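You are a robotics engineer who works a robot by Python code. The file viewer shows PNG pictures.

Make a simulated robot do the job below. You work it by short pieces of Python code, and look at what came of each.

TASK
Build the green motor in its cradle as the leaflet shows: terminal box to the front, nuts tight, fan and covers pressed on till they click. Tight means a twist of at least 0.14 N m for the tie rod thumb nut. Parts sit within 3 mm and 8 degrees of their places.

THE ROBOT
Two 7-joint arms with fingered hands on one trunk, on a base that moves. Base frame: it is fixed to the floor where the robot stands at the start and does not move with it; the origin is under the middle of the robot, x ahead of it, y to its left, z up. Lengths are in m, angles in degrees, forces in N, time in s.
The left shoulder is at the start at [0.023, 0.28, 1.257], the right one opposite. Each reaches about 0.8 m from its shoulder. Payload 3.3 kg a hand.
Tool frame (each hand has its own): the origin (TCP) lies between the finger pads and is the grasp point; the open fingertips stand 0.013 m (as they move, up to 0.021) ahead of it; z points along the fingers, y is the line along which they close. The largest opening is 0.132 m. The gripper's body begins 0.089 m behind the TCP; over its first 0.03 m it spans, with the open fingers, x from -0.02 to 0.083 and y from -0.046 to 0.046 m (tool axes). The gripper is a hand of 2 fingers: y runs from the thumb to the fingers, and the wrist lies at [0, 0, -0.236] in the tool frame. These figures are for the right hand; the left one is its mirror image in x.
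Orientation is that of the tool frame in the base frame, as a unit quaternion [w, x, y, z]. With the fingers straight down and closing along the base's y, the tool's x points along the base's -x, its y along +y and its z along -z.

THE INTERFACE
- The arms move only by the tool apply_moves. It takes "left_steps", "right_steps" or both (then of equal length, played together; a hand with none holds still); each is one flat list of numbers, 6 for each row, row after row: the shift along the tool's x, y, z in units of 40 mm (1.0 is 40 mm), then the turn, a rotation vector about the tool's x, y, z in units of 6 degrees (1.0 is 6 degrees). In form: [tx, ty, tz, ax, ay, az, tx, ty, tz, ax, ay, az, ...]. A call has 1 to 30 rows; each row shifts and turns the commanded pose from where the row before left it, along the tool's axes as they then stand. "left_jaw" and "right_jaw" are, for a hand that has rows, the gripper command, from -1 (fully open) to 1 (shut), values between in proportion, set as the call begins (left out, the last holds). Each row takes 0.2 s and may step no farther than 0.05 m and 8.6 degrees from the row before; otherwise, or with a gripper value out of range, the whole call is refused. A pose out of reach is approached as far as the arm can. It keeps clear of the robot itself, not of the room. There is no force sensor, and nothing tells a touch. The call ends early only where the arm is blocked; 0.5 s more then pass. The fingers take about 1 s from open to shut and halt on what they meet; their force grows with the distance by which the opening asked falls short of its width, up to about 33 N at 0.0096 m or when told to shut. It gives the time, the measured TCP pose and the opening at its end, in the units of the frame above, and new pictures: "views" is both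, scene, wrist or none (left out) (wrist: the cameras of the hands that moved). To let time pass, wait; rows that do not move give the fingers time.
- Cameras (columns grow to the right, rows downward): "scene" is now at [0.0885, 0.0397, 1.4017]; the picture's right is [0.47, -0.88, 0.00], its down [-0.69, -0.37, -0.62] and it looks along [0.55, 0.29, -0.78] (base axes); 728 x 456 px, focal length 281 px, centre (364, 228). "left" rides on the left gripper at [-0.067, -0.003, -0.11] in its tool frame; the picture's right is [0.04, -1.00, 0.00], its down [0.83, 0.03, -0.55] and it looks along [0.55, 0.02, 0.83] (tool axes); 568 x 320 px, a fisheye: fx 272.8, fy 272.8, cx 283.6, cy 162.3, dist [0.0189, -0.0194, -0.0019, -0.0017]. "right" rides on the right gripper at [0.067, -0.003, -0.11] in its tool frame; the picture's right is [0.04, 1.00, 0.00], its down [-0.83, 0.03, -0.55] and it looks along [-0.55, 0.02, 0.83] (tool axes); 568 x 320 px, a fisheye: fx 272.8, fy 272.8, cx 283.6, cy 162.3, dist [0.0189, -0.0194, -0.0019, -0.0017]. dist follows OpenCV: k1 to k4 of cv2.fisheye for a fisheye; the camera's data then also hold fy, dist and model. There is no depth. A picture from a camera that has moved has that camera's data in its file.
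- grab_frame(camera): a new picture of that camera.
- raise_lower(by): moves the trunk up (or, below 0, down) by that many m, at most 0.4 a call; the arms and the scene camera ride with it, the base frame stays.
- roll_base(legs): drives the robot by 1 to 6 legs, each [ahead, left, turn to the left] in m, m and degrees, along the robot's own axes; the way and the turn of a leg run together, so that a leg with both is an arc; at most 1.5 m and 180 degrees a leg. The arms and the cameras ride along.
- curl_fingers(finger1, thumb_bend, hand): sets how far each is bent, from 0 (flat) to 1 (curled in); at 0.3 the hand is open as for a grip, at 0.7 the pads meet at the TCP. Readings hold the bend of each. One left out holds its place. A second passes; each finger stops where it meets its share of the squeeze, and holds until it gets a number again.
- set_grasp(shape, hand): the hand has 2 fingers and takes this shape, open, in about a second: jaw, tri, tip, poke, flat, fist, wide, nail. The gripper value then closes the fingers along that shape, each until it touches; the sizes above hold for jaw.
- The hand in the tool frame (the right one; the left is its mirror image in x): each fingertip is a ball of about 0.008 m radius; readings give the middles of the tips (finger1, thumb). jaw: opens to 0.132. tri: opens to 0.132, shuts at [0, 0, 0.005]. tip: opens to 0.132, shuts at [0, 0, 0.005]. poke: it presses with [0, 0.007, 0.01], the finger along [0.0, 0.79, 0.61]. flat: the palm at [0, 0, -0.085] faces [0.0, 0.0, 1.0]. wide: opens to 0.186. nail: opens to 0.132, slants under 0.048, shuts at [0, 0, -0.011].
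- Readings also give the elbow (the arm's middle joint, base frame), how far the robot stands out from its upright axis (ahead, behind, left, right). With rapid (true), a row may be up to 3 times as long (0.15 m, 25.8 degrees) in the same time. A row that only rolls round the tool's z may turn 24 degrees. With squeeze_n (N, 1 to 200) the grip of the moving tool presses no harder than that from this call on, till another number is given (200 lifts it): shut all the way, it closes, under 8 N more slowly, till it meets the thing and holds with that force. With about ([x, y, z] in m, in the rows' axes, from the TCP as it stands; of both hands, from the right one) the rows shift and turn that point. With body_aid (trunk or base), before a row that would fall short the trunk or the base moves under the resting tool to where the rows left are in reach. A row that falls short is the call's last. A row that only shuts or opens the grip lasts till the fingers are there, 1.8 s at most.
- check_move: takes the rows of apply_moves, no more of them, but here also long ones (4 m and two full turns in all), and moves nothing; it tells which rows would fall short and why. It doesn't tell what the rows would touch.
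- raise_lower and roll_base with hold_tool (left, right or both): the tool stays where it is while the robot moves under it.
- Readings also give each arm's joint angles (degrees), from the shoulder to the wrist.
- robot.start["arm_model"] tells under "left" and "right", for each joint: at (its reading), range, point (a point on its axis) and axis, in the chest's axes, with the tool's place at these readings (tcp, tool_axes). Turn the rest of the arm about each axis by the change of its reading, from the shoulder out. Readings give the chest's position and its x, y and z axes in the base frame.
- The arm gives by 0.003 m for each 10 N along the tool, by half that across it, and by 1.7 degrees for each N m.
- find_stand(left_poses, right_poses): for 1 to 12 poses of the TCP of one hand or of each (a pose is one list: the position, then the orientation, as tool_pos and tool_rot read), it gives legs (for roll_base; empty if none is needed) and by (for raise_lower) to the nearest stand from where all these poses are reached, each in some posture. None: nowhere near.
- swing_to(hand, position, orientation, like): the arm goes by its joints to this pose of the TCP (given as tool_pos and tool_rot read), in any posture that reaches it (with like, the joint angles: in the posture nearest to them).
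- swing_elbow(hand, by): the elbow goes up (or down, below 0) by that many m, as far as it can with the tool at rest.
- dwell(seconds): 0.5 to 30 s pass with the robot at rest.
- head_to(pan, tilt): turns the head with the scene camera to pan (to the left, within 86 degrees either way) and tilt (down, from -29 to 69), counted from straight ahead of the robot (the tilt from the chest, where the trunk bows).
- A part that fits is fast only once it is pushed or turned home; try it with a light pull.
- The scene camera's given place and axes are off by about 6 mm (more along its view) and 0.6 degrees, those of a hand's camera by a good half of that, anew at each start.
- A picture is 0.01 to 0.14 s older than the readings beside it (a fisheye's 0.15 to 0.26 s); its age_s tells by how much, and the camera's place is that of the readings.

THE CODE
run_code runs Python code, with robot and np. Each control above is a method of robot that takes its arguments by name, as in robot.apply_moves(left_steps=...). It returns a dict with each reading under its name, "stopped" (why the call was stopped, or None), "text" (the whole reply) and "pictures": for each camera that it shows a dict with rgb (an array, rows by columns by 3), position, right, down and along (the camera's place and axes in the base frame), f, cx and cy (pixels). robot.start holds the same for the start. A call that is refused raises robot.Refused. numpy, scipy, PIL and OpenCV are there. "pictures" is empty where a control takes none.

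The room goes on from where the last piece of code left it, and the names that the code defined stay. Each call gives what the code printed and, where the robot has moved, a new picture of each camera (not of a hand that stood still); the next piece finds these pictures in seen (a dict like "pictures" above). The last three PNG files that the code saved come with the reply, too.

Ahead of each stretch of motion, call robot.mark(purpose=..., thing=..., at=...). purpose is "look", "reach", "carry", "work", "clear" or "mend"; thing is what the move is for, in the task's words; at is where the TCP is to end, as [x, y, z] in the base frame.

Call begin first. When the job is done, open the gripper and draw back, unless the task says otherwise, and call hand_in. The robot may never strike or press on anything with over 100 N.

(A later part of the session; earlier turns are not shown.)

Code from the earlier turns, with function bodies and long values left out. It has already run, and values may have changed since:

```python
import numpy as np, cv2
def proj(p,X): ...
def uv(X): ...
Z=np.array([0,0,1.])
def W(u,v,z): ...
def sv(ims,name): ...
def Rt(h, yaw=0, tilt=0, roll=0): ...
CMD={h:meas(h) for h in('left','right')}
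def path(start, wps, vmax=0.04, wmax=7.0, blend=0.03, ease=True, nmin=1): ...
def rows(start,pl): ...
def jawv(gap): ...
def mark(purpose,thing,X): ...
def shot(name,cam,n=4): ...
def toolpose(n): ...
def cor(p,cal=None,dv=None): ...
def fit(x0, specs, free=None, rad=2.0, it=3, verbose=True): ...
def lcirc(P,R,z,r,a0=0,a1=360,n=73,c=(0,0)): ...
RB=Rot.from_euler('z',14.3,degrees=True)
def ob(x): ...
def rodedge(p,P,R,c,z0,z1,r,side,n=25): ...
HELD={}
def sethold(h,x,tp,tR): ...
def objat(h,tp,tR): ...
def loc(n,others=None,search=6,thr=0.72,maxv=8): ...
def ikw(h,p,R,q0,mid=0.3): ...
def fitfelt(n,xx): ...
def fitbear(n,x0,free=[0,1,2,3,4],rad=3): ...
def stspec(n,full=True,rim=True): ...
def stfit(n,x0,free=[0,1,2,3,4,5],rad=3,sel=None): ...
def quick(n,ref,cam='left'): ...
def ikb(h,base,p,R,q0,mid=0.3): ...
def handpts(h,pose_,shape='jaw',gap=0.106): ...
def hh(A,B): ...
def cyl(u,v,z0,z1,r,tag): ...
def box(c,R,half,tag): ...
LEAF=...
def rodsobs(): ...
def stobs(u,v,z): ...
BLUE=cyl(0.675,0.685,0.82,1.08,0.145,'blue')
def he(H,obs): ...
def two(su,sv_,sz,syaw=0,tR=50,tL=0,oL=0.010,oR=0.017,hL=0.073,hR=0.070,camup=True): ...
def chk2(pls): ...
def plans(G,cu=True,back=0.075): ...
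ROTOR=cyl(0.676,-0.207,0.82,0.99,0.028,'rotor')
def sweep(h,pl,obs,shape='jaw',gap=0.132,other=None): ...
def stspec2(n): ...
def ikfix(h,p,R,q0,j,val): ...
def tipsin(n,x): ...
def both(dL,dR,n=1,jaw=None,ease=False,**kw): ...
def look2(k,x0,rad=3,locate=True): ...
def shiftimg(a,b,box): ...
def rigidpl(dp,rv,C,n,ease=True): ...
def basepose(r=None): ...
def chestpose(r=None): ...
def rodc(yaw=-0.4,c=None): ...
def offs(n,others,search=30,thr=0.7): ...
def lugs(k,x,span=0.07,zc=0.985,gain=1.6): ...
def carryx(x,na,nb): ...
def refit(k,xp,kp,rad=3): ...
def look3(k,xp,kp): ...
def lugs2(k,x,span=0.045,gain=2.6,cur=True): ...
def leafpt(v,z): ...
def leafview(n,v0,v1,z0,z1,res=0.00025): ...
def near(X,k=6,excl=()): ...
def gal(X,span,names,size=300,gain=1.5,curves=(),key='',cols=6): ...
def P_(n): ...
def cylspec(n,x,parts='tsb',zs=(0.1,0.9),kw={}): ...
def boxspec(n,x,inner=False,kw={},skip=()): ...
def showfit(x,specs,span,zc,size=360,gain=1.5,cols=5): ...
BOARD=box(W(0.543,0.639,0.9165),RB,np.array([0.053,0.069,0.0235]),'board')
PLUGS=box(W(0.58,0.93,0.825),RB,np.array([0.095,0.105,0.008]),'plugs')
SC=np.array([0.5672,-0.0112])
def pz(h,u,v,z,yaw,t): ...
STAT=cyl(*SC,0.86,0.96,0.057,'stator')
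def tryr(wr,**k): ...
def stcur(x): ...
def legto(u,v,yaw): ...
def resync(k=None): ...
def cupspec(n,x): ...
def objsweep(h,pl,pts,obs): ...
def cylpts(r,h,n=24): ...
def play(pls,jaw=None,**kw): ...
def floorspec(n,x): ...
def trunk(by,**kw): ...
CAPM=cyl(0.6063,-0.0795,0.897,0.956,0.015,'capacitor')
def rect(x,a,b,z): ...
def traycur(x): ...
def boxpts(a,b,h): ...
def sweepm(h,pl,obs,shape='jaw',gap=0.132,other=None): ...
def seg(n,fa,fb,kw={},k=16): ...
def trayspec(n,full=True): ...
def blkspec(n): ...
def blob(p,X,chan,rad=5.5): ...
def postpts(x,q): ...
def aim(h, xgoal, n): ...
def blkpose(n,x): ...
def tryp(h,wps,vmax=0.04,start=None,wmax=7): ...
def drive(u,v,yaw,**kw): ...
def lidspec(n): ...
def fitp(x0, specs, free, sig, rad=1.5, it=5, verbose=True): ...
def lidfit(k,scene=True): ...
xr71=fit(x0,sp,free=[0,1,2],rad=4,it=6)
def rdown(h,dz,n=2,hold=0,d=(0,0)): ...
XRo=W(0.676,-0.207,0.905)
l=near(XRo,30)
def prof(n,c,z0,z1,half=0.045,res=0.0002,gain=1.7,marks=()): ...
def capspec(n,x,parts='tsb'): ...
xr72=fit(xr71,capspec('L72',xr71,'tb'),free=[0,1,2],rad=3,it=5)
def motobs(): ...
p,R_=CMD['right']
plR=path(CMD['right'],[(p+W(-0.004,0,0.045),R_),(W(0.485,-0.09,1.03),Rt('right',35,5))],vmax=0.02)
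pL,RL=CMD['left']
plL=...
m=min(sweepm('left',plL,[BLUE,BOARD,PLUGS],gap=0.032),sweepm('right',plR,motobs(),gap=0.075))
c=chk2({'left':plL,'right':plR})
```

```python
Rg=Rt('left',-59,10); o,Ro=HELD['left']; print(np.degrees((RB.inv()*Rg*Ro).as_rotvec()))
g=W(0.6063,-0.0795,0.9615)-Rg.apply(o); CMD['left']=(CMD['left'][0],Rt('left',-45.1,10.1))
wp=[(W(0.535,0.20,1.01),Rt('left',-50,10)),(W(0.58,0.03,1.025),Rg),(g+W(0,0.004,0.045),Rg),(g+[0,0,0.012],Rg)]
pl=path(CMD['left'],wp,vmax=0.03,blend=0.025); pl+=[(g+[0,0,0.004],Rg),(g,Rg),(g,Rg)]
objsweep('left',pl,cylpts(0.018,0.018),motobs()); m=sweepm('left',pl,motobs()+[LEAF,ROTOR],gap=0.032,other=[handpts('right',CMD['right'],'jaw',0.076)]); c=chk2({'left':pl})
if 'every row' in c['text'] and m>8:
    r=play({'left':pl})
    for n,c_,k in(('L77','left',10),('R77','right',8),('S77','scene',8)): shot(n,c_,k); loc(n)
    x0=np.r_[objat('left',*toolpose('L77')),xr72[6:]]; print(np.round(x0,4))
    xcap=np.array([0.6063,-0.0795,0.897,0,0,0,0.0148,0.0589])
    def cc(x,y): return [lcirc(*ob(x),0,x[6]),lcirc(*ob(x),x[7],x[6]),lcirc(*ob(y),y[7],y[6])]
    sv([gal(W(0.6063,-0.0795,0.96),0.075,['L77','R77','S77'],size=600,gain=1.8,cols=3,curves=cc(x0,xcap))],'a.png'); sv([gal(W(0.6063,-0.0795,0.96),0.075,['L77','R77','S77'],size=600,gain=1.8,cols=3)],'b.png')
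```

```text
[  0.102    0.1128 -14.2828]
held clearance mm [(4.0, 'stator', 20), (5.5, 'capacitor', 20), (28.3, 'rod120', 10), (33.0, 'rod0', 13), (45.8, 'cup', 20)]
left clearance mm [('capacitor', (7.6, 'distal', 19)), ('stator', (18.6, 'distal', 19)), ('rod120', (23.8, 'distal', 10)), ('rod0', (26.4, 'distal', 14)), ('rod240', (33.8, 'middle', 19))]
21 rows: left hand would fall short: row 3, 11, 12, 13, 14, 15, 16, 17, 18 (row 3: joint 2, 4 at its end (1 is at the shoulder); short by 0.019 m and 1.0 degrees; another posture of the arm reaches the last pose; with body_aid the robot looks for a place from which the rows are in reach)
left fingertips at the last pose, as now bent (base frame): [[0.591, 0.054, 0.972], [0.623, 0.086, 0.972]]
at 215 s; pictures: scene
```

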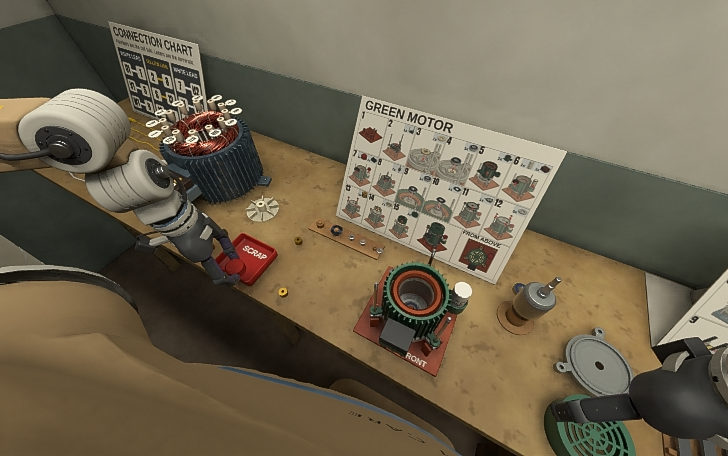

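```python
def chkh(h,pl,n=330):
    p2=pl if len(pl)<=30 else [pl[i] for i in np.linspace(0,len(pl)-1,30).astype(int)]
    r=robot.check_move(**{h+'_steps':rows(CMD[h],p2)}); print(len(pl),r['text'].split('\n')[0][:n]); return 'every row' in r['text']
cands=[]
for w1,w2 in(((0.56,0.28,0.94),(0.61,0.10,1.02)),((0.58,0.26,0.95),(0.60,0.10,1.015)),((0.60,0.27,0.97),(0.62,0.11,1.02))):
    wp=[(W(*w1),Rt('left',-50,10)),(W(*w2),Rg),(g+W(0,0.008,0.043),Rg),(g+[0,0,0.012],Rg)]
    pl=path(CMD['left'],wp,vmax=0.03,blend=0.025); pl+=[(g+[0,0,0.004],Rg),(g,Rg),(g,Rg)]
    cands.append((chkh('left',pl),pl))
for z in(1.02,0.975,0.957): print(ikw('left',W(0.606,-0.0795,z),Rg,[100,-15,-100,70,-80,13,25]))
```

```text
22 every row is in reach
22 every row is in reach
23 every row is in reach
(array([ 115.,   -3., -106.,   97.,  -62.,   16.,   44.]), np.float64(0.0))
(array([ 107.,   -4., -107.,   95.,  -63.,    8.,   42.]), np.float64(0.0))
(array([ 104.,   -4., -107.,   94.,  -63.,    5.,   40.]), np.float64(0.0))
at 215 s; pictures: scene
```

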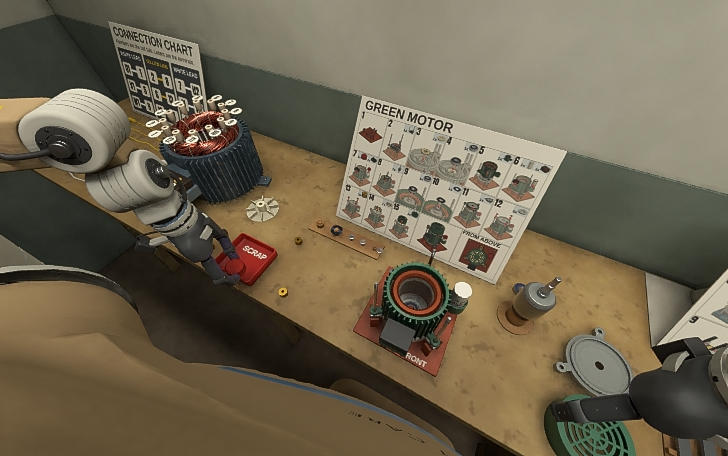

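```python
pl=cands[1][1]
objsweep('left',pl,cylpts(0.018,0.018),motobs()); m=sweepm('left',pl,motobs()[:1]+motobs()[2:]+[LEAF,ROTOR],gap=0.032,other=[handpts('right',CMD['right'],'jaw',0.076)])
if m>8:
    r=play({'left':pl})
    for n,c_,k in(('L77','left',10),('R77','right',8),('S77','scene',8)): shot(n,c_,k); loc(n)
    x0=np.r_[objat('left',*toolpose('L77')),xr72[6:]]; print(np.round(x0,4))
    xcap=np.array([0.6063,-0.0795,0.897,0,0,0,0.0148,0.0589])
    def cc(x,y): return [lcirc(*ob(x),0,x[6]),lcirc(*ob(x),x[7],x[6]),lcirc(*ob(y),y[7],y[6])]
    sv([gal(W(0.6063,-0.0795,0.96),0.075,['L77','R77','S77'],size=600,gain=1.8,cols=3,curves=cc(x0,xcap))],'a.png'); sv([gal(W(0.6063,-0.0795,0.96),0.075,['L77','R77','S77'],size=600,gain=1.8,cols=3)],'b.png')
```

```text
held clearance mm [(4.0, 'stator', 21), (5.5, 'capacitor', 21), (20.0, 'rod0', 14), (45.8, 'cup', 21), (50.4, 'rod120', 12)]
left clearance mm [('rod0', (17.2, 'distal', 15)), ('stator', (18.6, 'distal', 20)), ('rod240', (33.8, 'middle', 20)), ('rod120', (42.4, 'distal', 12)), ('cup', (46.0, 'distal', 20))]
left t 219.5 stop None uvz [ 0.6057 -0.0814  0.9757] ytr [-59.13  10.23  -0.13] err mm [-1.1 -3.2  0.3] deg [-0.15  0.23  0.13] gap 0.0315 tips [[0.0001, 0.0224, 0.004], [0.0001, -0.0221, 0.0036]] q [106.3, -3.1, -104.9, 96.3, -64.7, 7.0, 41.6]
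L77 matches [('S57', 74), ('R70', 72), ('R71', 71), ('R72', 69), ('S8', 66), ('S50', 66), ('S52', 64), ('S55', 62)]
S8 L77 66 0.54 | S50 L77 66 0.54 | S52 L77 64 0.51 | S55 L77 62 0.48 | S57 L77 74 0.64 | R70 L77 72 0.63 | R71 L77 71 0.60 | R72 L77 69 0.62 | 
L77 [ 0.5  0.2 -0.3] [-0.18  0.05  0.09] | 
tool [ 0.6067 -0.082   0.9756] [-59.2   10.44  -0.01]
R77 matches [('R55', 224), ('S51', 211), ('R57', 210), ('R51', 210), ('R58', 209), ('R61', 207), ('R56', 207), ('S21', 205)]
S21 R77 80 0.32 | R51 R77 80 0.19 | S51 R77 80 0.40 | R55 R77 80 0.18 | R56 R77 80 0.21 | R57 R77 80 0.19 | R58 R77 80 0.16 | R61 R77 80 0.16 | 
R77 [ 0.4  0.1 -0.3] [-0.02  0.09  0.06] | 
tool [ 0.4961 -0.2488  1.032 ] [34.23  3.44 -0.24]
S77 matches [('S61', 943), ('S55', 904), ('S56', 831), ('S58', 822), ('S57', 791), ('S52', 770), ('S21', 626), ('S8', 620)]
S8 S77 80 0.25 | S21 S77 80 0.20 | S52 S77 80 0.33 | S55 S77 80 0.24 | S56 S77 80 0.24 | S57 S77 80 0.23 | S58 S77 80 0.20 | S61 S77 80 0.24 | 
S77 [ 0.   0.1 -0.1] [-0.   -0.01  0.  ] | 
[ 0.6064 -0.0833  0.9618 -0.0047 -0.0021 -0.2528  0.0179  0.0154]
at 220 s; pictures: scene, right, left, a.png, b.png
```

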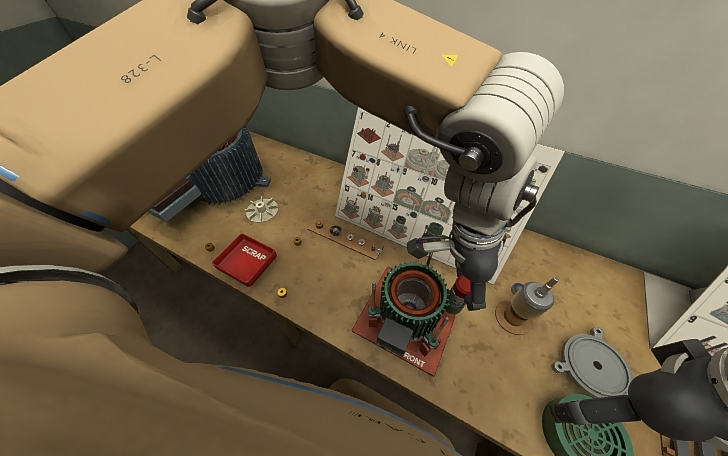

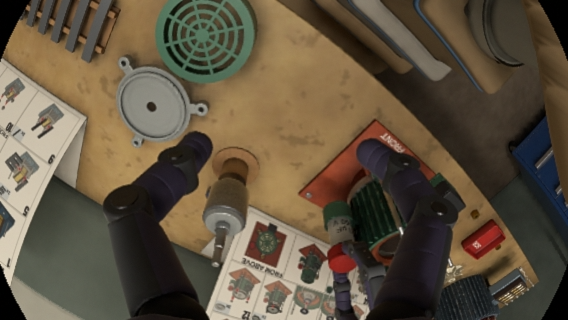

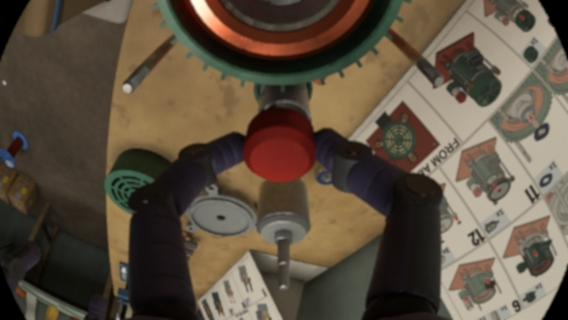

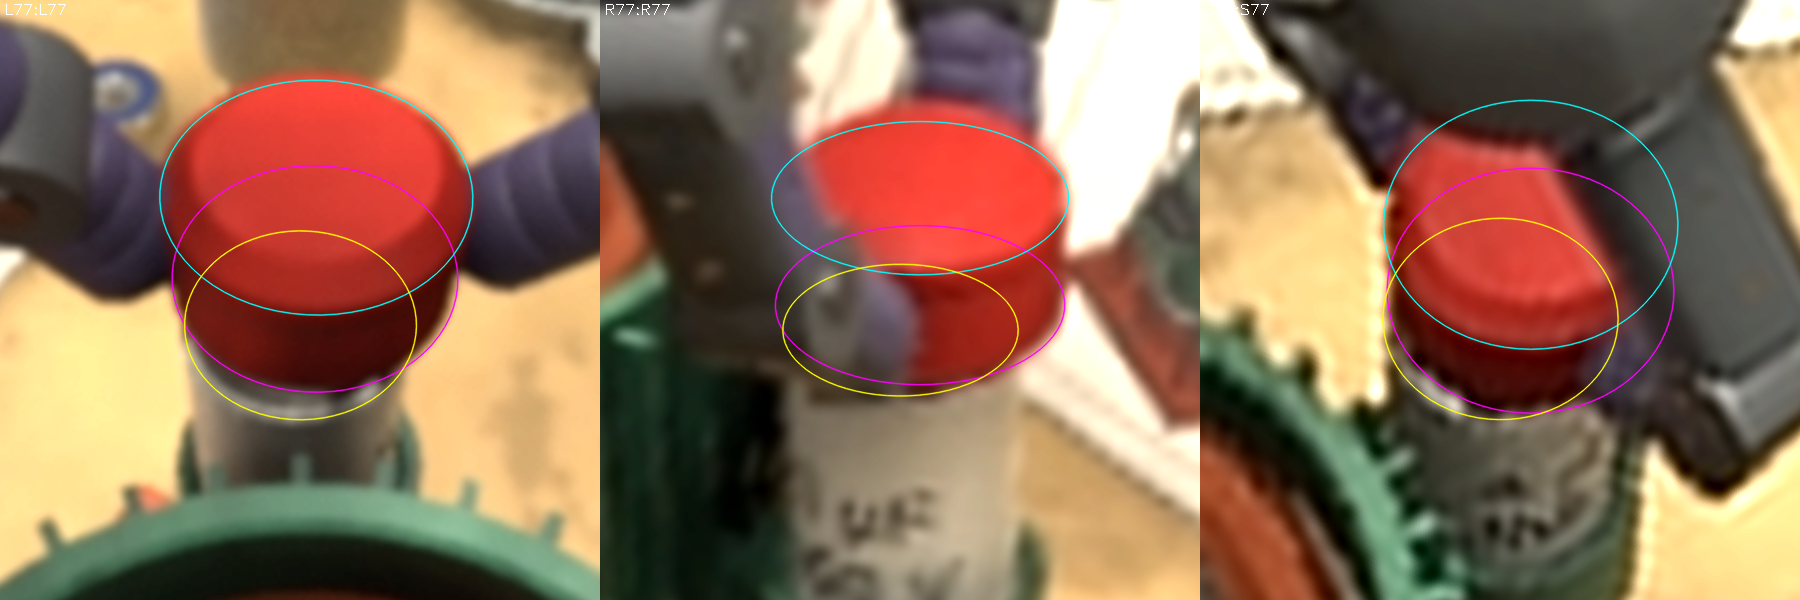

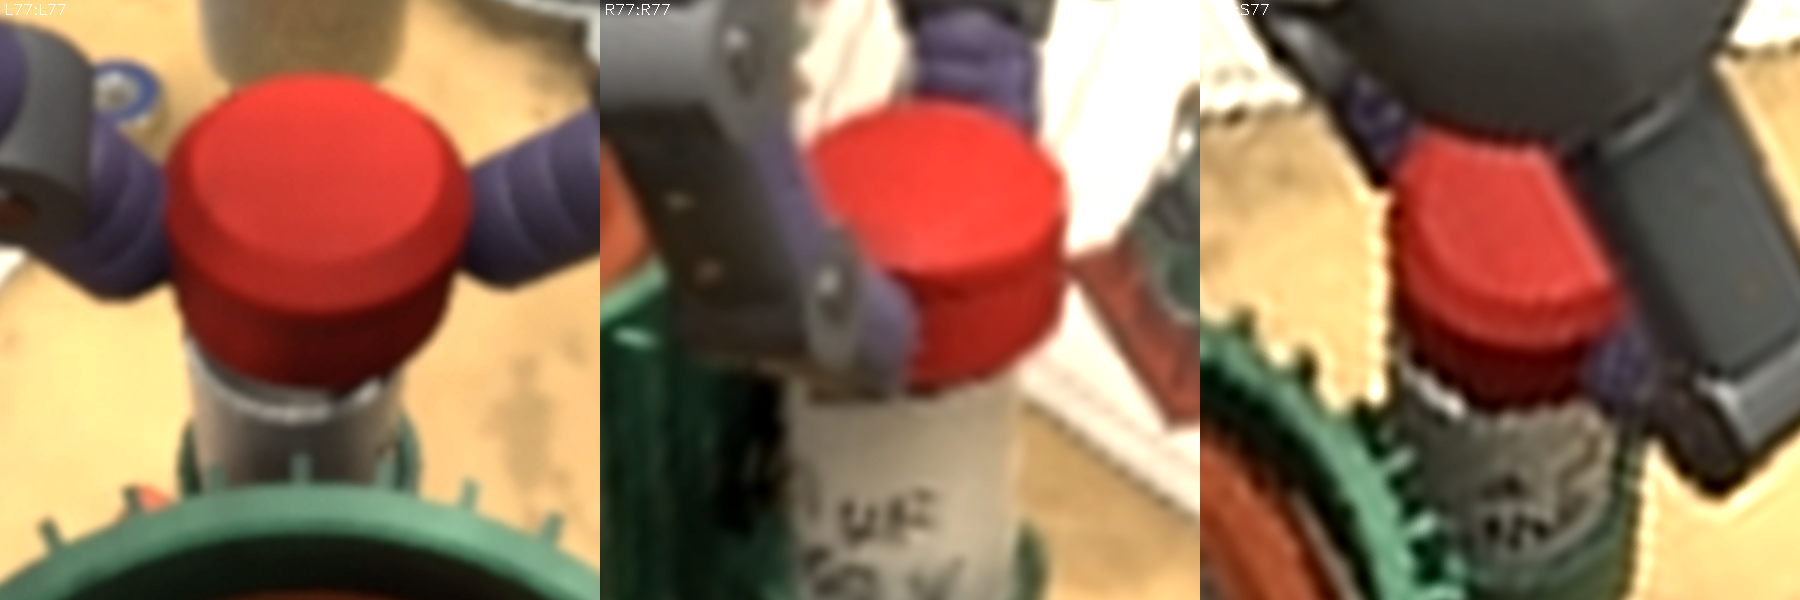

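```python
RD=dict(ch=[1,-1,0]); RR_=dict(ch=[1,0,0])
def azof(n,x):
    P,R=ob(x); d=R.inv().apply(P_(n)['position']-P); return np.degrees(np.arctan2(d[1],d[0]))
def arc(n,az,fz,fr,a0,a1,kw={},k=24): return (n,lambda x:lcirc(*ob(x),fz(x),fr(x),az+a0,az+a1,k),kw)
def redspec(k,x):
    L,Rn='L%d'%k,'R%d'%k; a=azof(L,x); b=azof(Rn,x); Z0=lambda x:0; ZS=lambda x:x[7]; R0=lambda x:x[6]
    o=[arc(L,a,Z0,R0,-70,70,dict(ch=[0,1,0])),arc(L,a,ZS,R0,-75,75,RR_),arc(L,a,ZS,R0,80,125,RD,10),arc(L,a,ZS,R0,-125,-80,RD,10),arc(L,a,lambda x:x[9],lambda x:x[8],140,220,RD)]
    o+=[arc(Rn,b,Z0,R0,0,70,dict(ch=[0,1,0])),arc(Rn,b,ZS,R0,-5,70,RR_),(Rn,lambda x:rodedge(P_(Rn),*ob(x),(0,0),0.002,0.014,x[6],1,8),dict(ch=[0,1,0]))]
    return o
x0=np.r_[x0[:8],0.014,0.0188]
sp=redspec(77,x0); x77=fitp(x0,sp,[0,1,2,3,4,6,7,8,9],[2,2,1.5,50,50,0.5,0.7,1,1],rad=1.5)
def capaspec(k,x): 
    L,Rn='L%d'%k,'R%d'%k
    return [(n,lambda x,n=n,s=s,z0=z0,z1=z1:rodedge(P_(n),*ob(x),(0,0),z0,z1,x[6],s,12),dict(ch=[0,0,1]) if n==L else dict(ch=[1,0,0]) if s==-1 else dict(ch=[0,0,1])) for n,z0,z1 in((L,0.035,0.055),(Rn,0.03,0.048)) for s in(1,-1)]
spc=capaspec(77,xcap)+[arc('L77',azof('L77',xcap),lambda x:x[7],lambda x:x[6],-50,40)]+cylspec('S61',xcap,'tn')+cylspec('S59',xcap,'tn')
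xcap=fitp(xcap,spc,[0,1,2,6],[1,1,1,0.4])
sv([showfit(x77,sp,0.06,0.005,size=450,cols=2,gain=1.7),showfit(xcap,spc,0.06,0.05,size=450,cols=4,gain=1.7)[:,:900]],'a.png')
```

```text
fit [ 0.6067 -0.0833  0.9615] deg [ -0.07  -1.84 -14.48] [0.0175 0.016  0.0147 0.0196] sd [0.1  0.13 0.18 6.2  7.23 0.04 0.2  0.63 0.63] n [22, 24, 10, 10, 24, 21, 21, 3] med [0.03, 0.08, 0.07, -0.11, 0.03, 0.18, -0.05, -0.05]
fit [ 0.6066 -0.0791  0.8965] deg [0. 0. 0.] [0.0147 0.0589] sd [0.08 0.12 0.22 0.05] n [11, 8, 12, 12, 21, 24, 25, 36, 30] med [-0.04, -0.25, -0.01, -0.72, 0.02, 0.22, 0.29, 0.15, -0.02]
at 220 s; pictures: a.png
```

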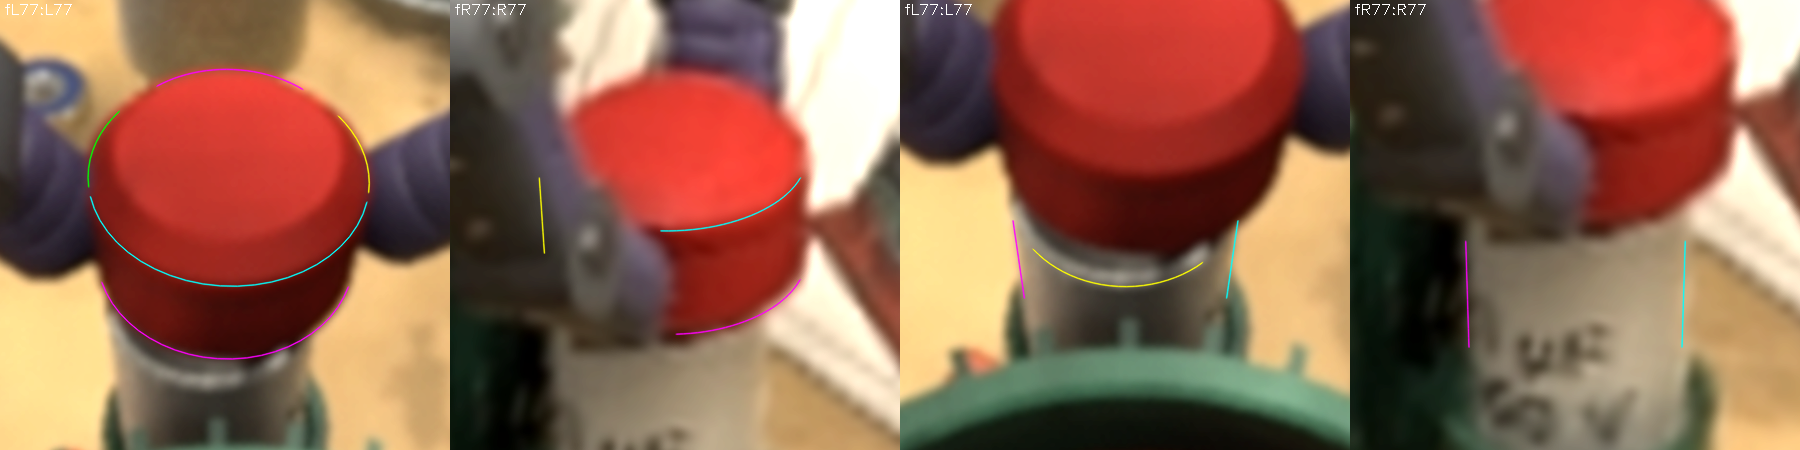

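```python
def redspec(k,x):
    L,Rn='L%d'%k,'R%d'%k; a=azof(L,x); b=azof(Rn,x); Z0=lambda x:0; ZS=lambda x:x[7]; R0=lambda x:x[6]
    o=[arc(L,a,Z0,R0,-70,70,RD),arc(L,a,ZS,R0,-75,75,RR_),arc(L,a,ZS,R0,80,125,RD,10),arc(L,a,ZS,R0,-125,-80,RD,10),arc(L,a,lambda x:x[9],lambda x:x[8],140,220,RD)]
    o+=[arc(Rn,b,Z0,R0,0,70,dict(ch=[0,1,0])),arc(Rn,b,ZS,R0,-5,70,RR_),(Rn,lambda x:rodedge(P_(Rn),*ob(x),(0,0),0.002,0.014,x[6],-1,8),dict(ch=[0,1,0]))]
    return o
x77=fitp(x77,redspec(77,x77),[0,1,2,3,4,6,7,8,9],[2,2,1.5,30,30,0.5,0.7,1,1],rad=1.5)
sethold('left',x77,*toolpose('L77'))
p,R_=CMD['left']; d=W(xcap[0]-x77[0],-0.0792-x77[1],-0.0038); print(uv(d))
play({'left':[(p+d*0.6,R_),(p+d,R_),(p+d,R_)]})
def redfit(k,show=True):
    for n,c_,m in(('L%d'%k,'left',10),('R%d'%k,'right',8)): shot(n,c_,m); loc(n)
    x0=np.r_[objat('left',*toolpose('L%d'%k)),x77[6:]]; print('if held',np.round(x0[:3],4),np.round(np.degrees(x0[3:5]),2))
    sp=redspec(k,x0); x=fitp(x0,sp,[0,1,2,3,4],[1.5,1.5,2,30,30],rad=2)
    y=fitp(xcap,capaspec(k,xcap),[0,1],[1,1])
    sv([gal(W(0.6063,-0.0795,0.955),0.075,['L%d'%k,'R%d'%k],size=600,gain=1.8,cols=2,curves=cc(x,y)),gal(W(0.6063,-0.0795,0.955),0.075,['R%d'%k],size=600,gain=1.8,cols=1)],'a.png'); return x,y
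x78,y78=redfit(78)
```

```text
fit [ 0.6068 -0.0833  0.9616] deg [ -0.    -1.96 -14.48] [0.0175 0.0159 0.0146 0.0194] sd [0.1  0.12 0.18 6.   7.06 0.05 0.18 0.6  0.61] n [16, 24, 10, 10, 24, 22, 21, 8] med [-0.07, -0.03, 0.03, -0.08, 0.02, 0.15, -0.08, 0.07]
[-0.0002  0.0041 -0.0038]
left t 220.3 stop None uvz [ 0.6055 -0.0789  0.971 ] ytr [-59.13  10.23  -0.13] err mm [-1.1 -4.7 -0.6] deg [-0.15  0.23  0.13] gap 0.0315 tips [[0.0001, 0.0224, 0.004], [0.0001, -0.0221, 0.0036]] q [105.8, -2.5, -105.3, 97.1, -64.4, 6.2, 41.6]
L78 matches [('L77', 91), ('S77', 65), ('L55', 59), ('S57', 55), ('L57', 53), ('R68', 50), ('L58', 50), ('S8', 47)]
S8 L78 47 0.59 | L55 L78 59 0.37 | L57 L78 53 0.40 | S57 L78 55 0.55 | L58 L78 50 0.37 | R68 L78 50 0.60 | L77 L78 80 0.33 | S77 L78 65 0.36 | 
L78 [-0.4  0.6 -2. ] [-0.15  0.06  0.03] | 
tool [ 0.6056 -0.0785  0.9728] [-59.2   10.41  -0.04]
R78 matches [('R77', 392), ('R55', 225), ('S77', 215), ('S51', 215), ('R58', 212), ('R64', 210), ('R57', 210), ('R51', 210)]
R51 R78 80 0.24 | S51 R78 80 0.32 | R55 R78 80 0.19 | R57 R78 80 0.20 | R58 R78 80 0.18 | R64 R78 80 0.17 | R77 R78 80 0.07 | S77 R78 80 0.25 | 
R78 [ 0.3 -0.  -0.2] [-0.02  0.09  0.06] | 
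tool [ 0.4961 -0.2488  1.0319] [34.24  3.44 -0.24]
if held [ 0.6056 -0.0799  0.9587] [ 0.01 -1.92]
fit [ 0.6059 -0.0804  0.9583] deg [ -0.74  -2.1  -14.49] [0.0175 0.0159 0.0146 0.0194] sd [0.1  0.12 0.09 5.44 6.95] n [17, 24, 10, 10, 24, 24, 23, 8] med [-0.0, -0.03, 0.42, -0.0, -0.09, -0.09, -0.08, 0.27]
fit [ 0.6065 -0.0788  0.8965] deg [0. 0. 0.] [0.0147 0.0589] sd [0.08 0.13] n [11, 7, 12, 10] med [-0.11, 0.11, 0.1, 0.86]
at 220 s; pictures: scene, left, a.png
```

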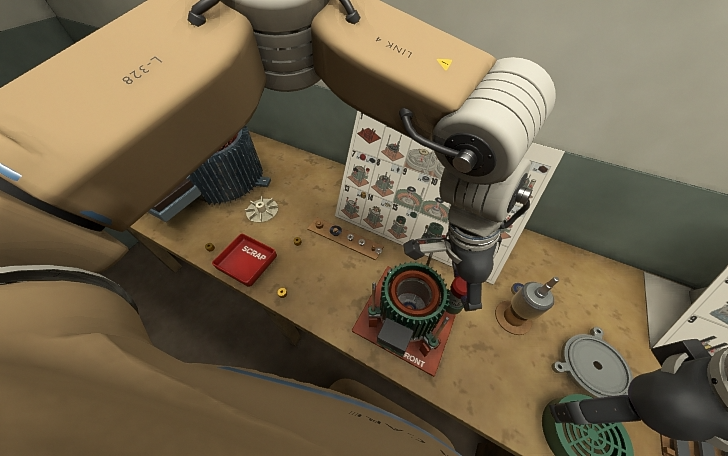

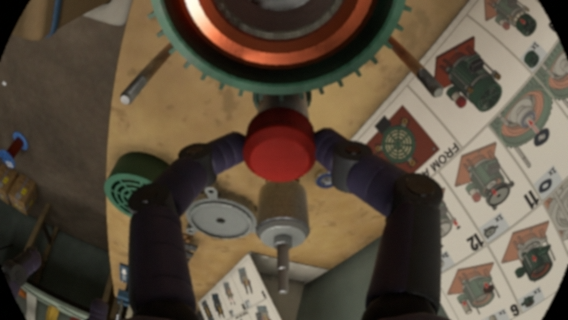

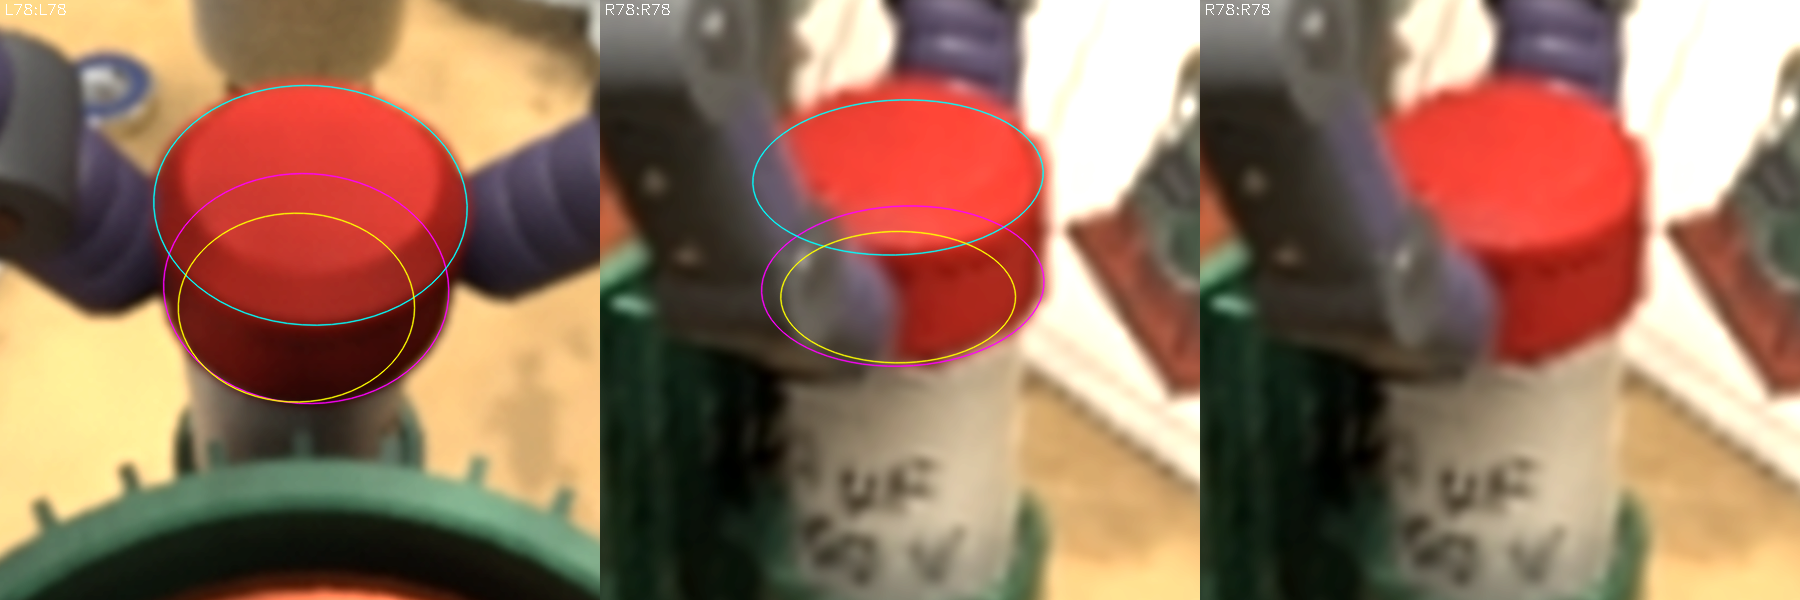

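```python
sethold('left',x78,*toolpose('L78'))
g,Rg=aim('left',[0.6065,-0.0790,0.9568,0,-0.006,x78[5]],'L78'); play({'left':[(g,Rg)]*2})
x79,y79=redfit(79)
```

```text
left t 220.9 stop None uvz [ 0.6075 -0.0755  0.9714] ytr [-59.02   8.61  -1.05] err mm [0.9 1.9 0.1] deg [ 0.13 -0.26  0.01] gap 0.0315 tips [[0.0001, 0.0224, 0.004], [0.0001, -0.0221, 0.0036]] q [105.8, -3.0, -105.5, 94.7, -65.0, 8.9, 40.0]
L79 matches [('S77', 102), ('S21', 102), ('S8', 100), ('S55', 95), ('S52', 94), ('L77', 88), ('L78', 81), ('S50', 80)]
S8 L79 80 0.61 | S21 L79 80 0.62 | S50 L79 80 0.64 | S52 L79 80 0.61 | S55 L79 80 0.58 | L77 L79 80 0.41 | S77 L79 80 0.50 | L78 L79 80 0.33 | 
L79 [ 0.  -0.6 -0.7] [-0.14  0.05  0.01] | 
tool [ 0.6075 -0.0761  0.9716] [-59.01   8.78  -1.07]
R79 matches [('R78', 399), ('R77', 393), ('R55', 225), ('S51', 216), ('S77', 215), ('R58', 214), ('R51', 212), ('R57', 211)]
R51 R79 80 0.17 | S51 R79 80 0.36 | R55 R79 80 0.19 | R57 R79 80 0.19 | R58 R79 80 0.19 | R77 R79 80 0.09 | S77 R79 80 0.24 | R78 R79 80 0.10 | 
R79 [ 0.4  0.2 -0.3] [-0.    0.07  0.07] | 
tool [ 0.4961 -0.2488  1.032 ] [34.23  3.41 -0.23]
if held [ 0.6074 -0.0777  0.9571] [ 0.14 -0.38]
fit [ 0.6071 -0.0775  0.9573] deg [  0.59  -0.32 -14.48] [0.0175 0.0159 0.0146 0.0194] sd [0.1  0.12 0.1  5.68 6.76] n [20, 24, 10, 10, 24, 24, 23, 8] med [-0.1, 0.1, 0.14, 0.05, 0.11, 0.37, 0.06, -0.13]
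fit [ 0.6074 -0.0787  0.8965] deg [0. 0. 0.] [0.0147 0.0589] sd [0.09 0.15] n [4, 4, 12, 12] med [-0.58, 0.38, -0.26, 0.47]
at 221 s; pictures: scene, a.png
```

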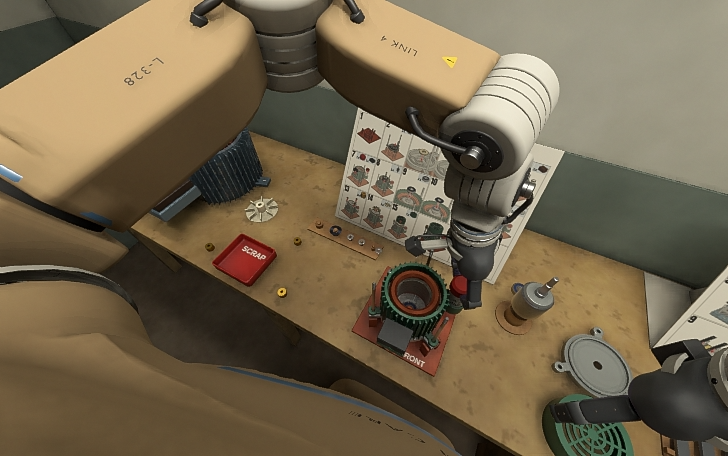

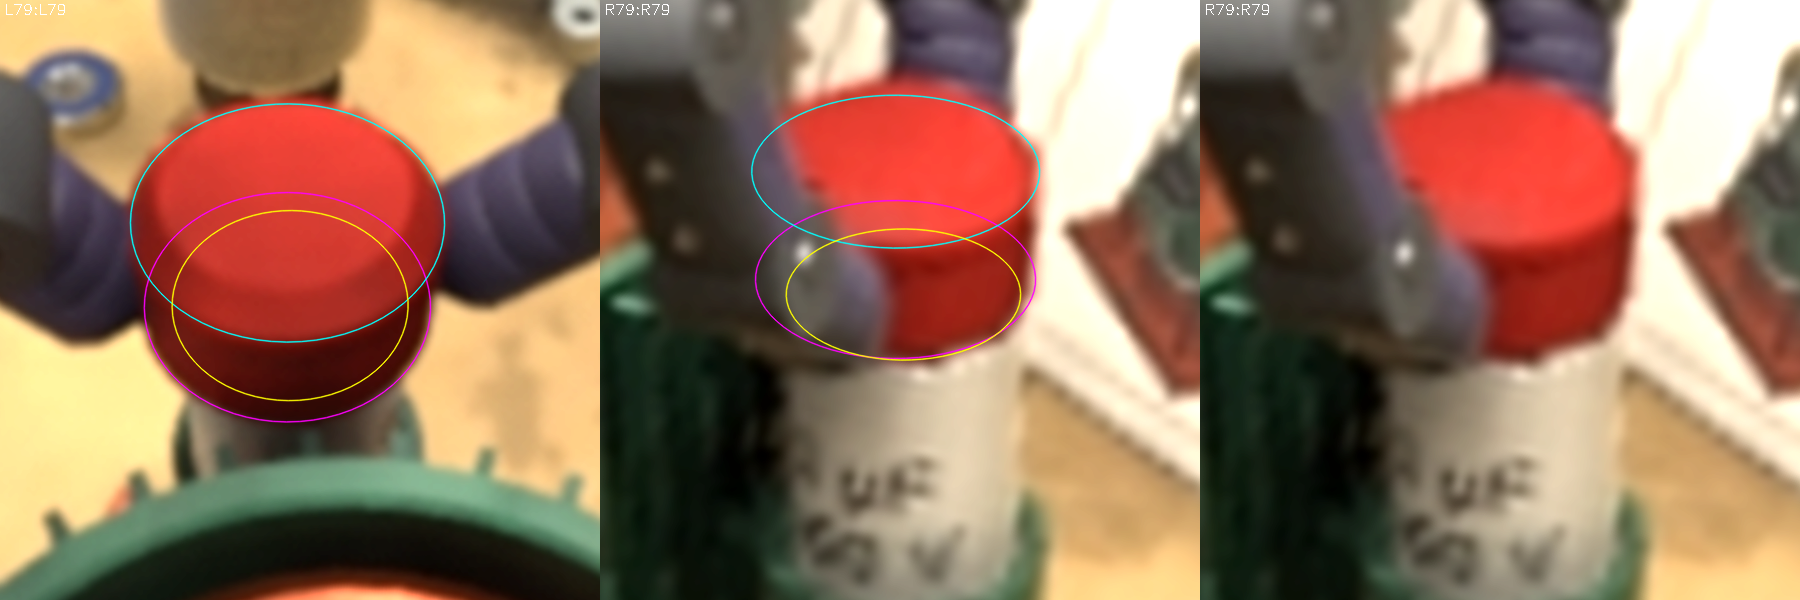

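```python
sethold('left',x79,*toolpose('L79'))
p,R_=CMD['left']; play({'left':[(p+W(-0.0005,-0.0014,-0.0005),R_)]*2})
x80,y80=redfit(80)
```

```text
left t 221.4 stop None uvz [ 0.6067 -0.0769  0.9703] ytr [-59.02   8.61  -1.05] err mm [ 0.6  1.8 -0.5] deg [ 0.13 -0.26  0.01] gap 0.0315 tips [[0.0001, 0.0224, 0.004], [0.0001, -0.0221, 0.0036]] q [105.5, -3.4, -105.6, 94.3, -64.9, 8.8, 40.0]
L80 matches [('L79', 110), ('S77', 92), ('L77', 87), ('L78', 83), ('S55', 79), ('S52', 77), ('S8', 73), ('S21', 67)]
S8 L80 73 0.47 | S21 L80 67 0.44 | S52 L80 77 0.59 | S55 L80 79 0.52 | L77 L80 80 0.29 | S77 L80 80 0.40 | L78 L80 80 0.34 | L79 L80 80 0.17 | 
L80 [ 0.1  0.2 -1. ] [-0.13 -0.01  0.02] | 
tool [ 0.607  -0.0773  0.9711] [-59.03   8.75  -1.04]
R80 matches [('R79', 397), ('R78', 397), ('R77', 386), ('R55', 227), ('S51', 214), ('S77', 212), ('R57', 212), ('R51', 212)]
R51 R80 80 0.23 | S51 R80 80 0.42 | R55 R80 80 0.16 | R57 R80 80 0.20 | R77 R80 80 0.09 | S77 R80 80 0.21 | R78 R80 80 0.10 | R79 R80 80 0.07 | 
R80 [ 0.5  0.2 -0.3] [-0.    0.07  0.06] | 
tool [ 0.4961 -0.2487  1.032 ] [34.23  3.42 -0.22]
if held [ 0.6067 -0.0788  0.9568] [ 0.64 -0.34]
fit [ 0.6063 -0.0783  0.9573] deg [  0.71   0.43 -14.49] [0.0175 0.0159 0.0146 0.0194] sd [0.1  0.12 0.09 5.51 6.25] n [18, 24, 10, 10, 24, 24, 21, 8] med [-0.34, 0.08, -0.39, -0.04, -0.0, -0.03, -0.04, -0.16]
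fit [ 0.607  -0.0792  0.8965] deg [0. 0. 0.] [0.0147 0.0589] sd [0.09 0.15] n [5, 4, 12, 12] med [-0.19, 0.29, -0.37, 0.43]
at 221 s; pictures: scene, a.png
```

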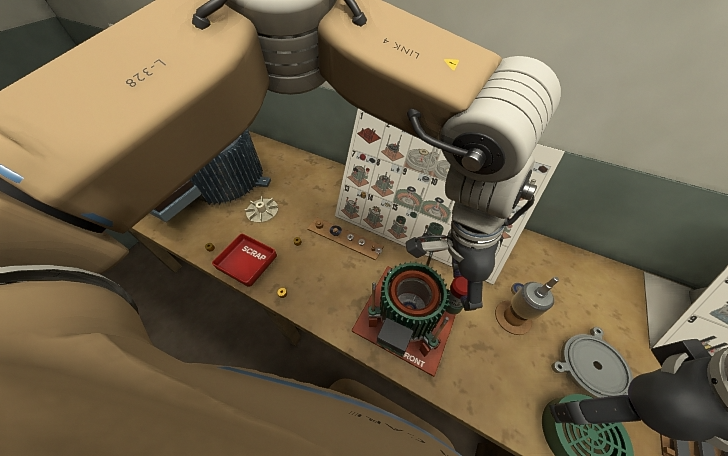

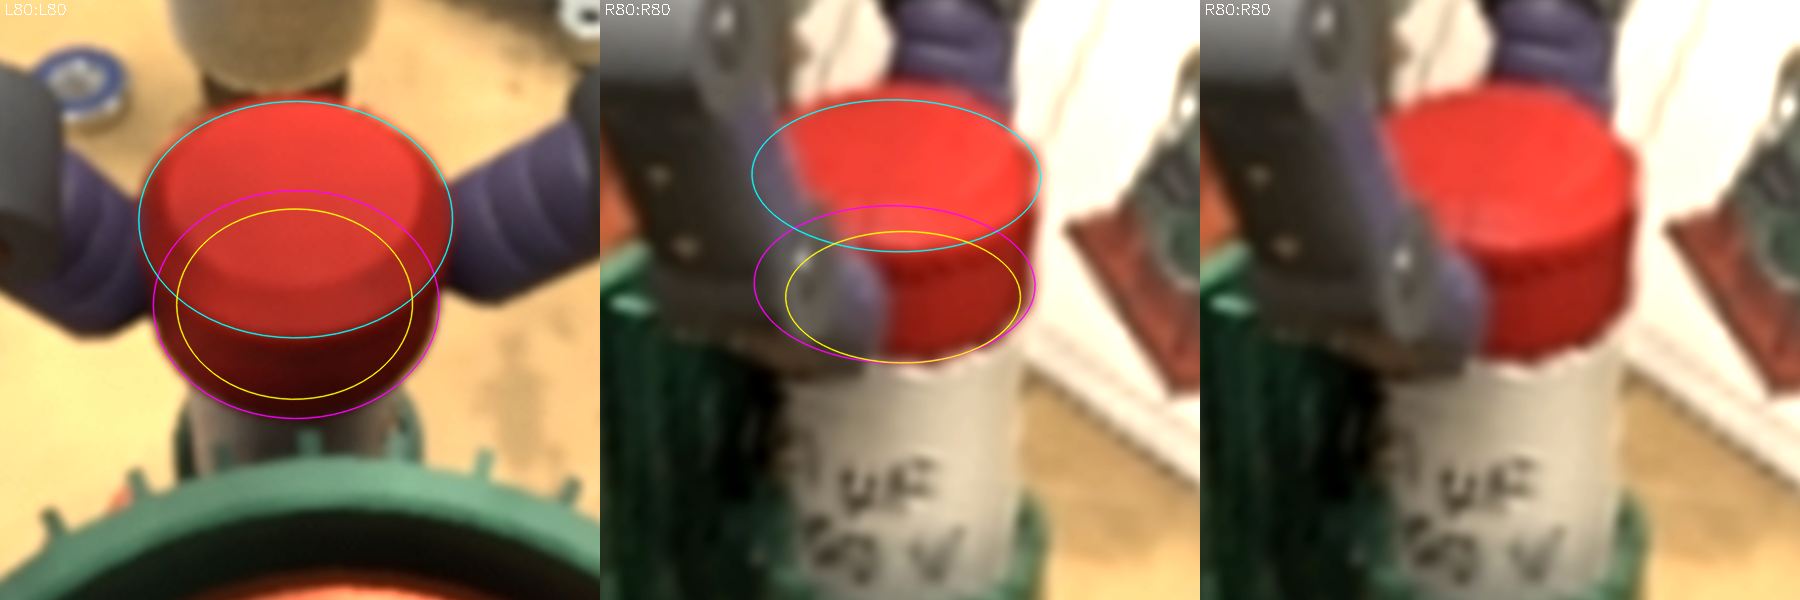

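```python
sethold('left',x80,*toolpose('L80')); z80=toolpose('L80')[0][2]; c80=CMD['left'][0][2]
p,R_=CMD['left']; p1=p+W(0.0002,-0.0005,0)
play({'left':[(p1-[0,0,z],R_) for z in(0.0003,0.0015,0.003,0.0045,0.006)]})
x81,y81=redfit(81); print('tool moved',toolpose('L81')[0][2]-z80,'cmd',CMD['left'][0][2]-c80)
```

```text
left t 222.8 stop None uvz [ 0.6071 -0.0785  0.9642] ytr [-59.02   8.61  -1.05] err mm [ 0.8  0.8 -0.6] deg [ 0.13 -0.26  0.01] gap 0.0314 tips [[0.0001, 0.0224, 0.004], [0.0001, -0.0221, 0.0036]] q [104.8, -3.6, -106.1, 94.1, -64.5, 8.0, 39.9]
L81 matches [('L79', 96), ('L80', 95), ('S77', 85), ('L77', 83), ('S55', 79), ('S52', 76), ('L78', 75), ('S8', 74)]
S8 L81 74 0.54 | S52 L81 76 0.51 | S55 L81 79 0.57 | L77 L81 80 0.34 | S77 L81 80 0.46 | L78 L81 75 0.42 | L79 L81 80 0.32 | L80 L81 80 0.34 | 
L81 [-0.3  0.3 -1. ] [-0.1   0.05  0.03] | 
tool [ 0.6065 -0.0783  0.9645] [-59.03   8.75  -1.02]
R81 matches [('R78', 396), ('R80', 393), ('R79', 393), ('R77', 388), ('R55', 223), ('S77', 218), ('R58', 213), ('S51', 212)]
S51 R81 80 0.41 | R55 R81 80 0.20 | R58 R81 80 0.18 | R77 R81 80 0.11 | S77 R81 80 0.22 | R78 R81 80 0.07 | R79 R81 80 0.10 | R80 R81 80 0.08 | 
R81 [ 0.5  0.1 -0.1] [-0.    0.07  0.06] | 
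tool [ 0.4961 -0.2487  1.0319] [34.22  3.42 -0.23]
if held [ 0.6058 -0.0793  0.9507] [0.72 0.42]
fit [ 0.6064 -0.0796  0.9505] deg [  0.04  -1.22 -14.49] [0.0175 0.0159 0.0146 0.0194] sd [0.1  0.11 0.09 6.13 7.38] n [12, 24, 10, 10, 24, 24, 21, 8] med [0.11, 0.19, 0.31, -0.02, 0.14, -0.01, 0.15, -0.1]
fit [ 0.6061 -0.078   0.8965] deg [0. 0. 0.] [0.0147 0.0589] sd [0.07 0.12] n [6, 3, 7, 6] med [-0.28, 0.11, -0.14, 0.04]
tool moved -0.006649606484449233 cmd -0.006000000000000005
at 223 s; pictures: scene, left, a.png
```

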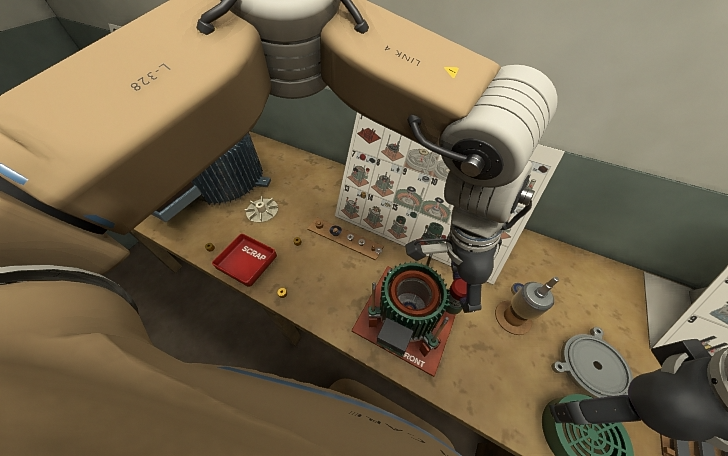

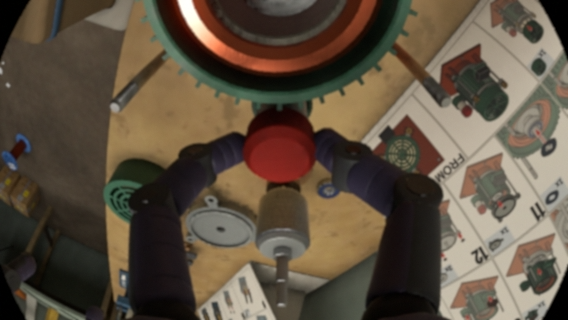

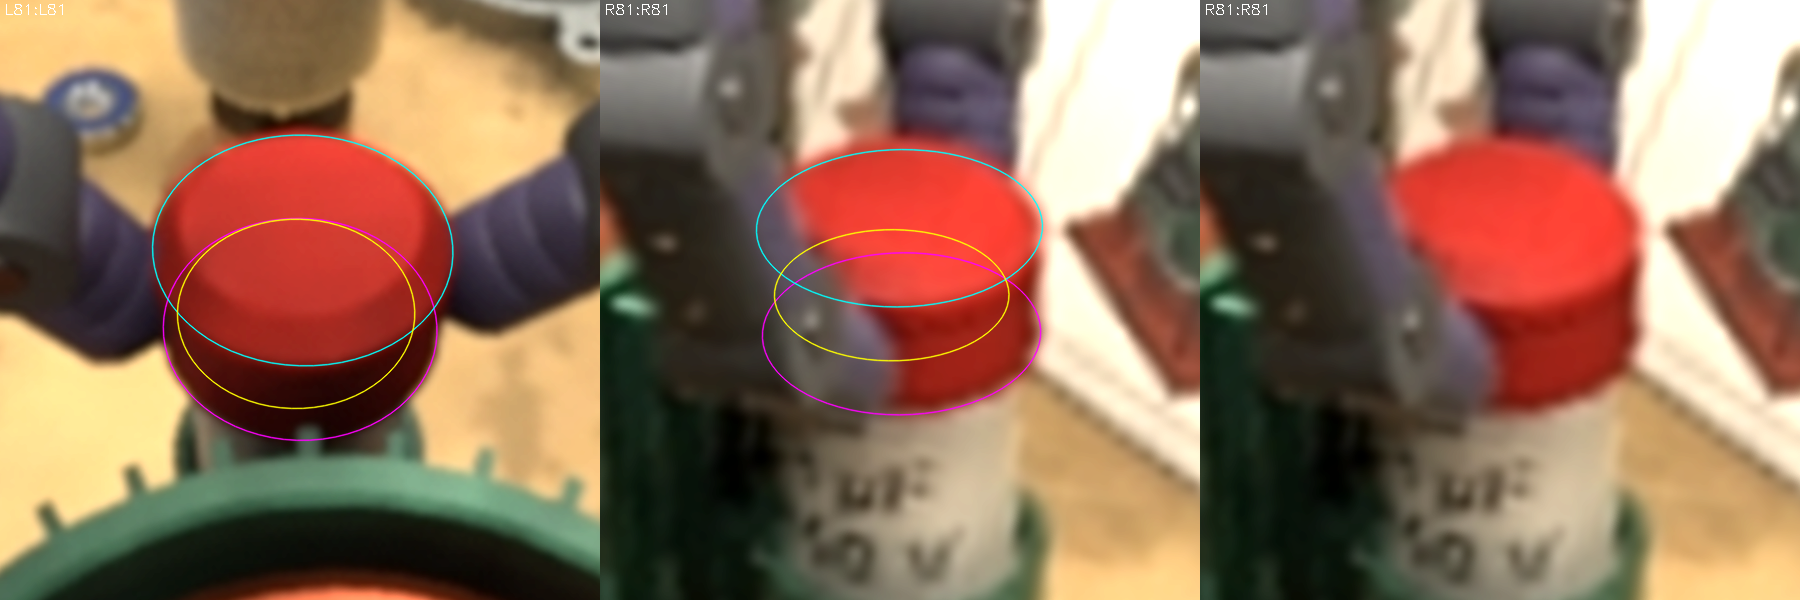

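```python
sethold('left',x81,*toolpose('L81')); mark('work','red capacitor cap',CMD['left'][0]-[0,0,0.011])
p,R_=CMD['left']; p1=p+W(0.0001,0.0003,0)
play({'left':[(p1-[0,0,z],R_) for z in(0.002,0.0045,0.007,0.009,0.011,0.0125,0.0125)]},{'left':1},squeeze_n=200)
x82,y82=redfit(82); print('tool moved',toolpose('L82')[0][2]-z80,'cmd',CMD['left'][0][2]-c80)
```

```text
left t 224.3 stop None uvz [ 0.6066 -0.0772  0.9554] ytr [-59.02   8.87  -1.07] err mm [0.2 1.7 3.1] deg [ 0.11 -0.01  0.01] gap 0.0317 tips [[0.0001, 0.0224, 0.004], [0.0002, -0.0212, 0.0028]] q [103.7, -3.7, -106.8, 93.7, -64.0, 6.9, 39.4]
L82 matches [('L79', 84), ('L81', 82), ('S77', 80), ('L80', 80), ('S8', 72), ('S55', 71), ('S52', 70), ('L78', 66)]
S8 L82 72 0.50 | S52 L82 70 0.42 | S55 L82 71 0.45 | S77 L82 80 0.45 | L78 L82 66 0.32 | L79 L82 80 0.32 | L80 L82 80 0.32 | L81 L82 80 0.39 | 
L82 [-0.1  0.5 -0.6] [-0.1   0.11  0.05] | 
tool [ 0.6068 -0.0781  0.9563] [-59.05   9.01  -0.96]
R82 matches [('R79', 393), ('R81', 392), ('R78', 390), ('R80', 388), ('R77', 384), ('R55', 219), ('S77', 209), ('R57', 209)]
R55 R82 80 0.18 | R57 R82 80 0.21 | R77 R82 80 0.10 | S77 R82 80 0.21 | R78 R82 80 0.09 | R79 R82 80 0.09 | R80 R82 80 0.08 | R81 R82 80 0.09 | 
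R82 [ 0.2  0.2 -0.2] [-0.02  0.12  0.09] | 
tool [ 0.4959 -0.2485  1.032 ] [34.23  3.41 -0.22]
if held [ 0.6067 -0.0795  0.9423] [-0.16 -1.41]
fit [ 0.6065 -0.0795  0.9438] deg [ -0.45  -1.52 -14.49] [0.0175 0.0159 0.0146 0.0194] sd [0.1  0.11 0.09 5.61 6.57] n [8, 24, 10, 10, 24, 24, 22, 8] med [-0.72, 0.1, 0.31, 0.07, -0.13, -0.05, 0.09, 0.0]
fit [ 0.6071 -0.0802  0.8965] deg [0. 0. 0.] [0.0147 0.0589] sd [0.6  0.75] n [0, 0, 9, 7] med [None, None, -0.39, 0.47]
tool moved -0.01485988179033948 cmd -0.01849999999999996
at 224 s; pictures: scene, left, a.png
```

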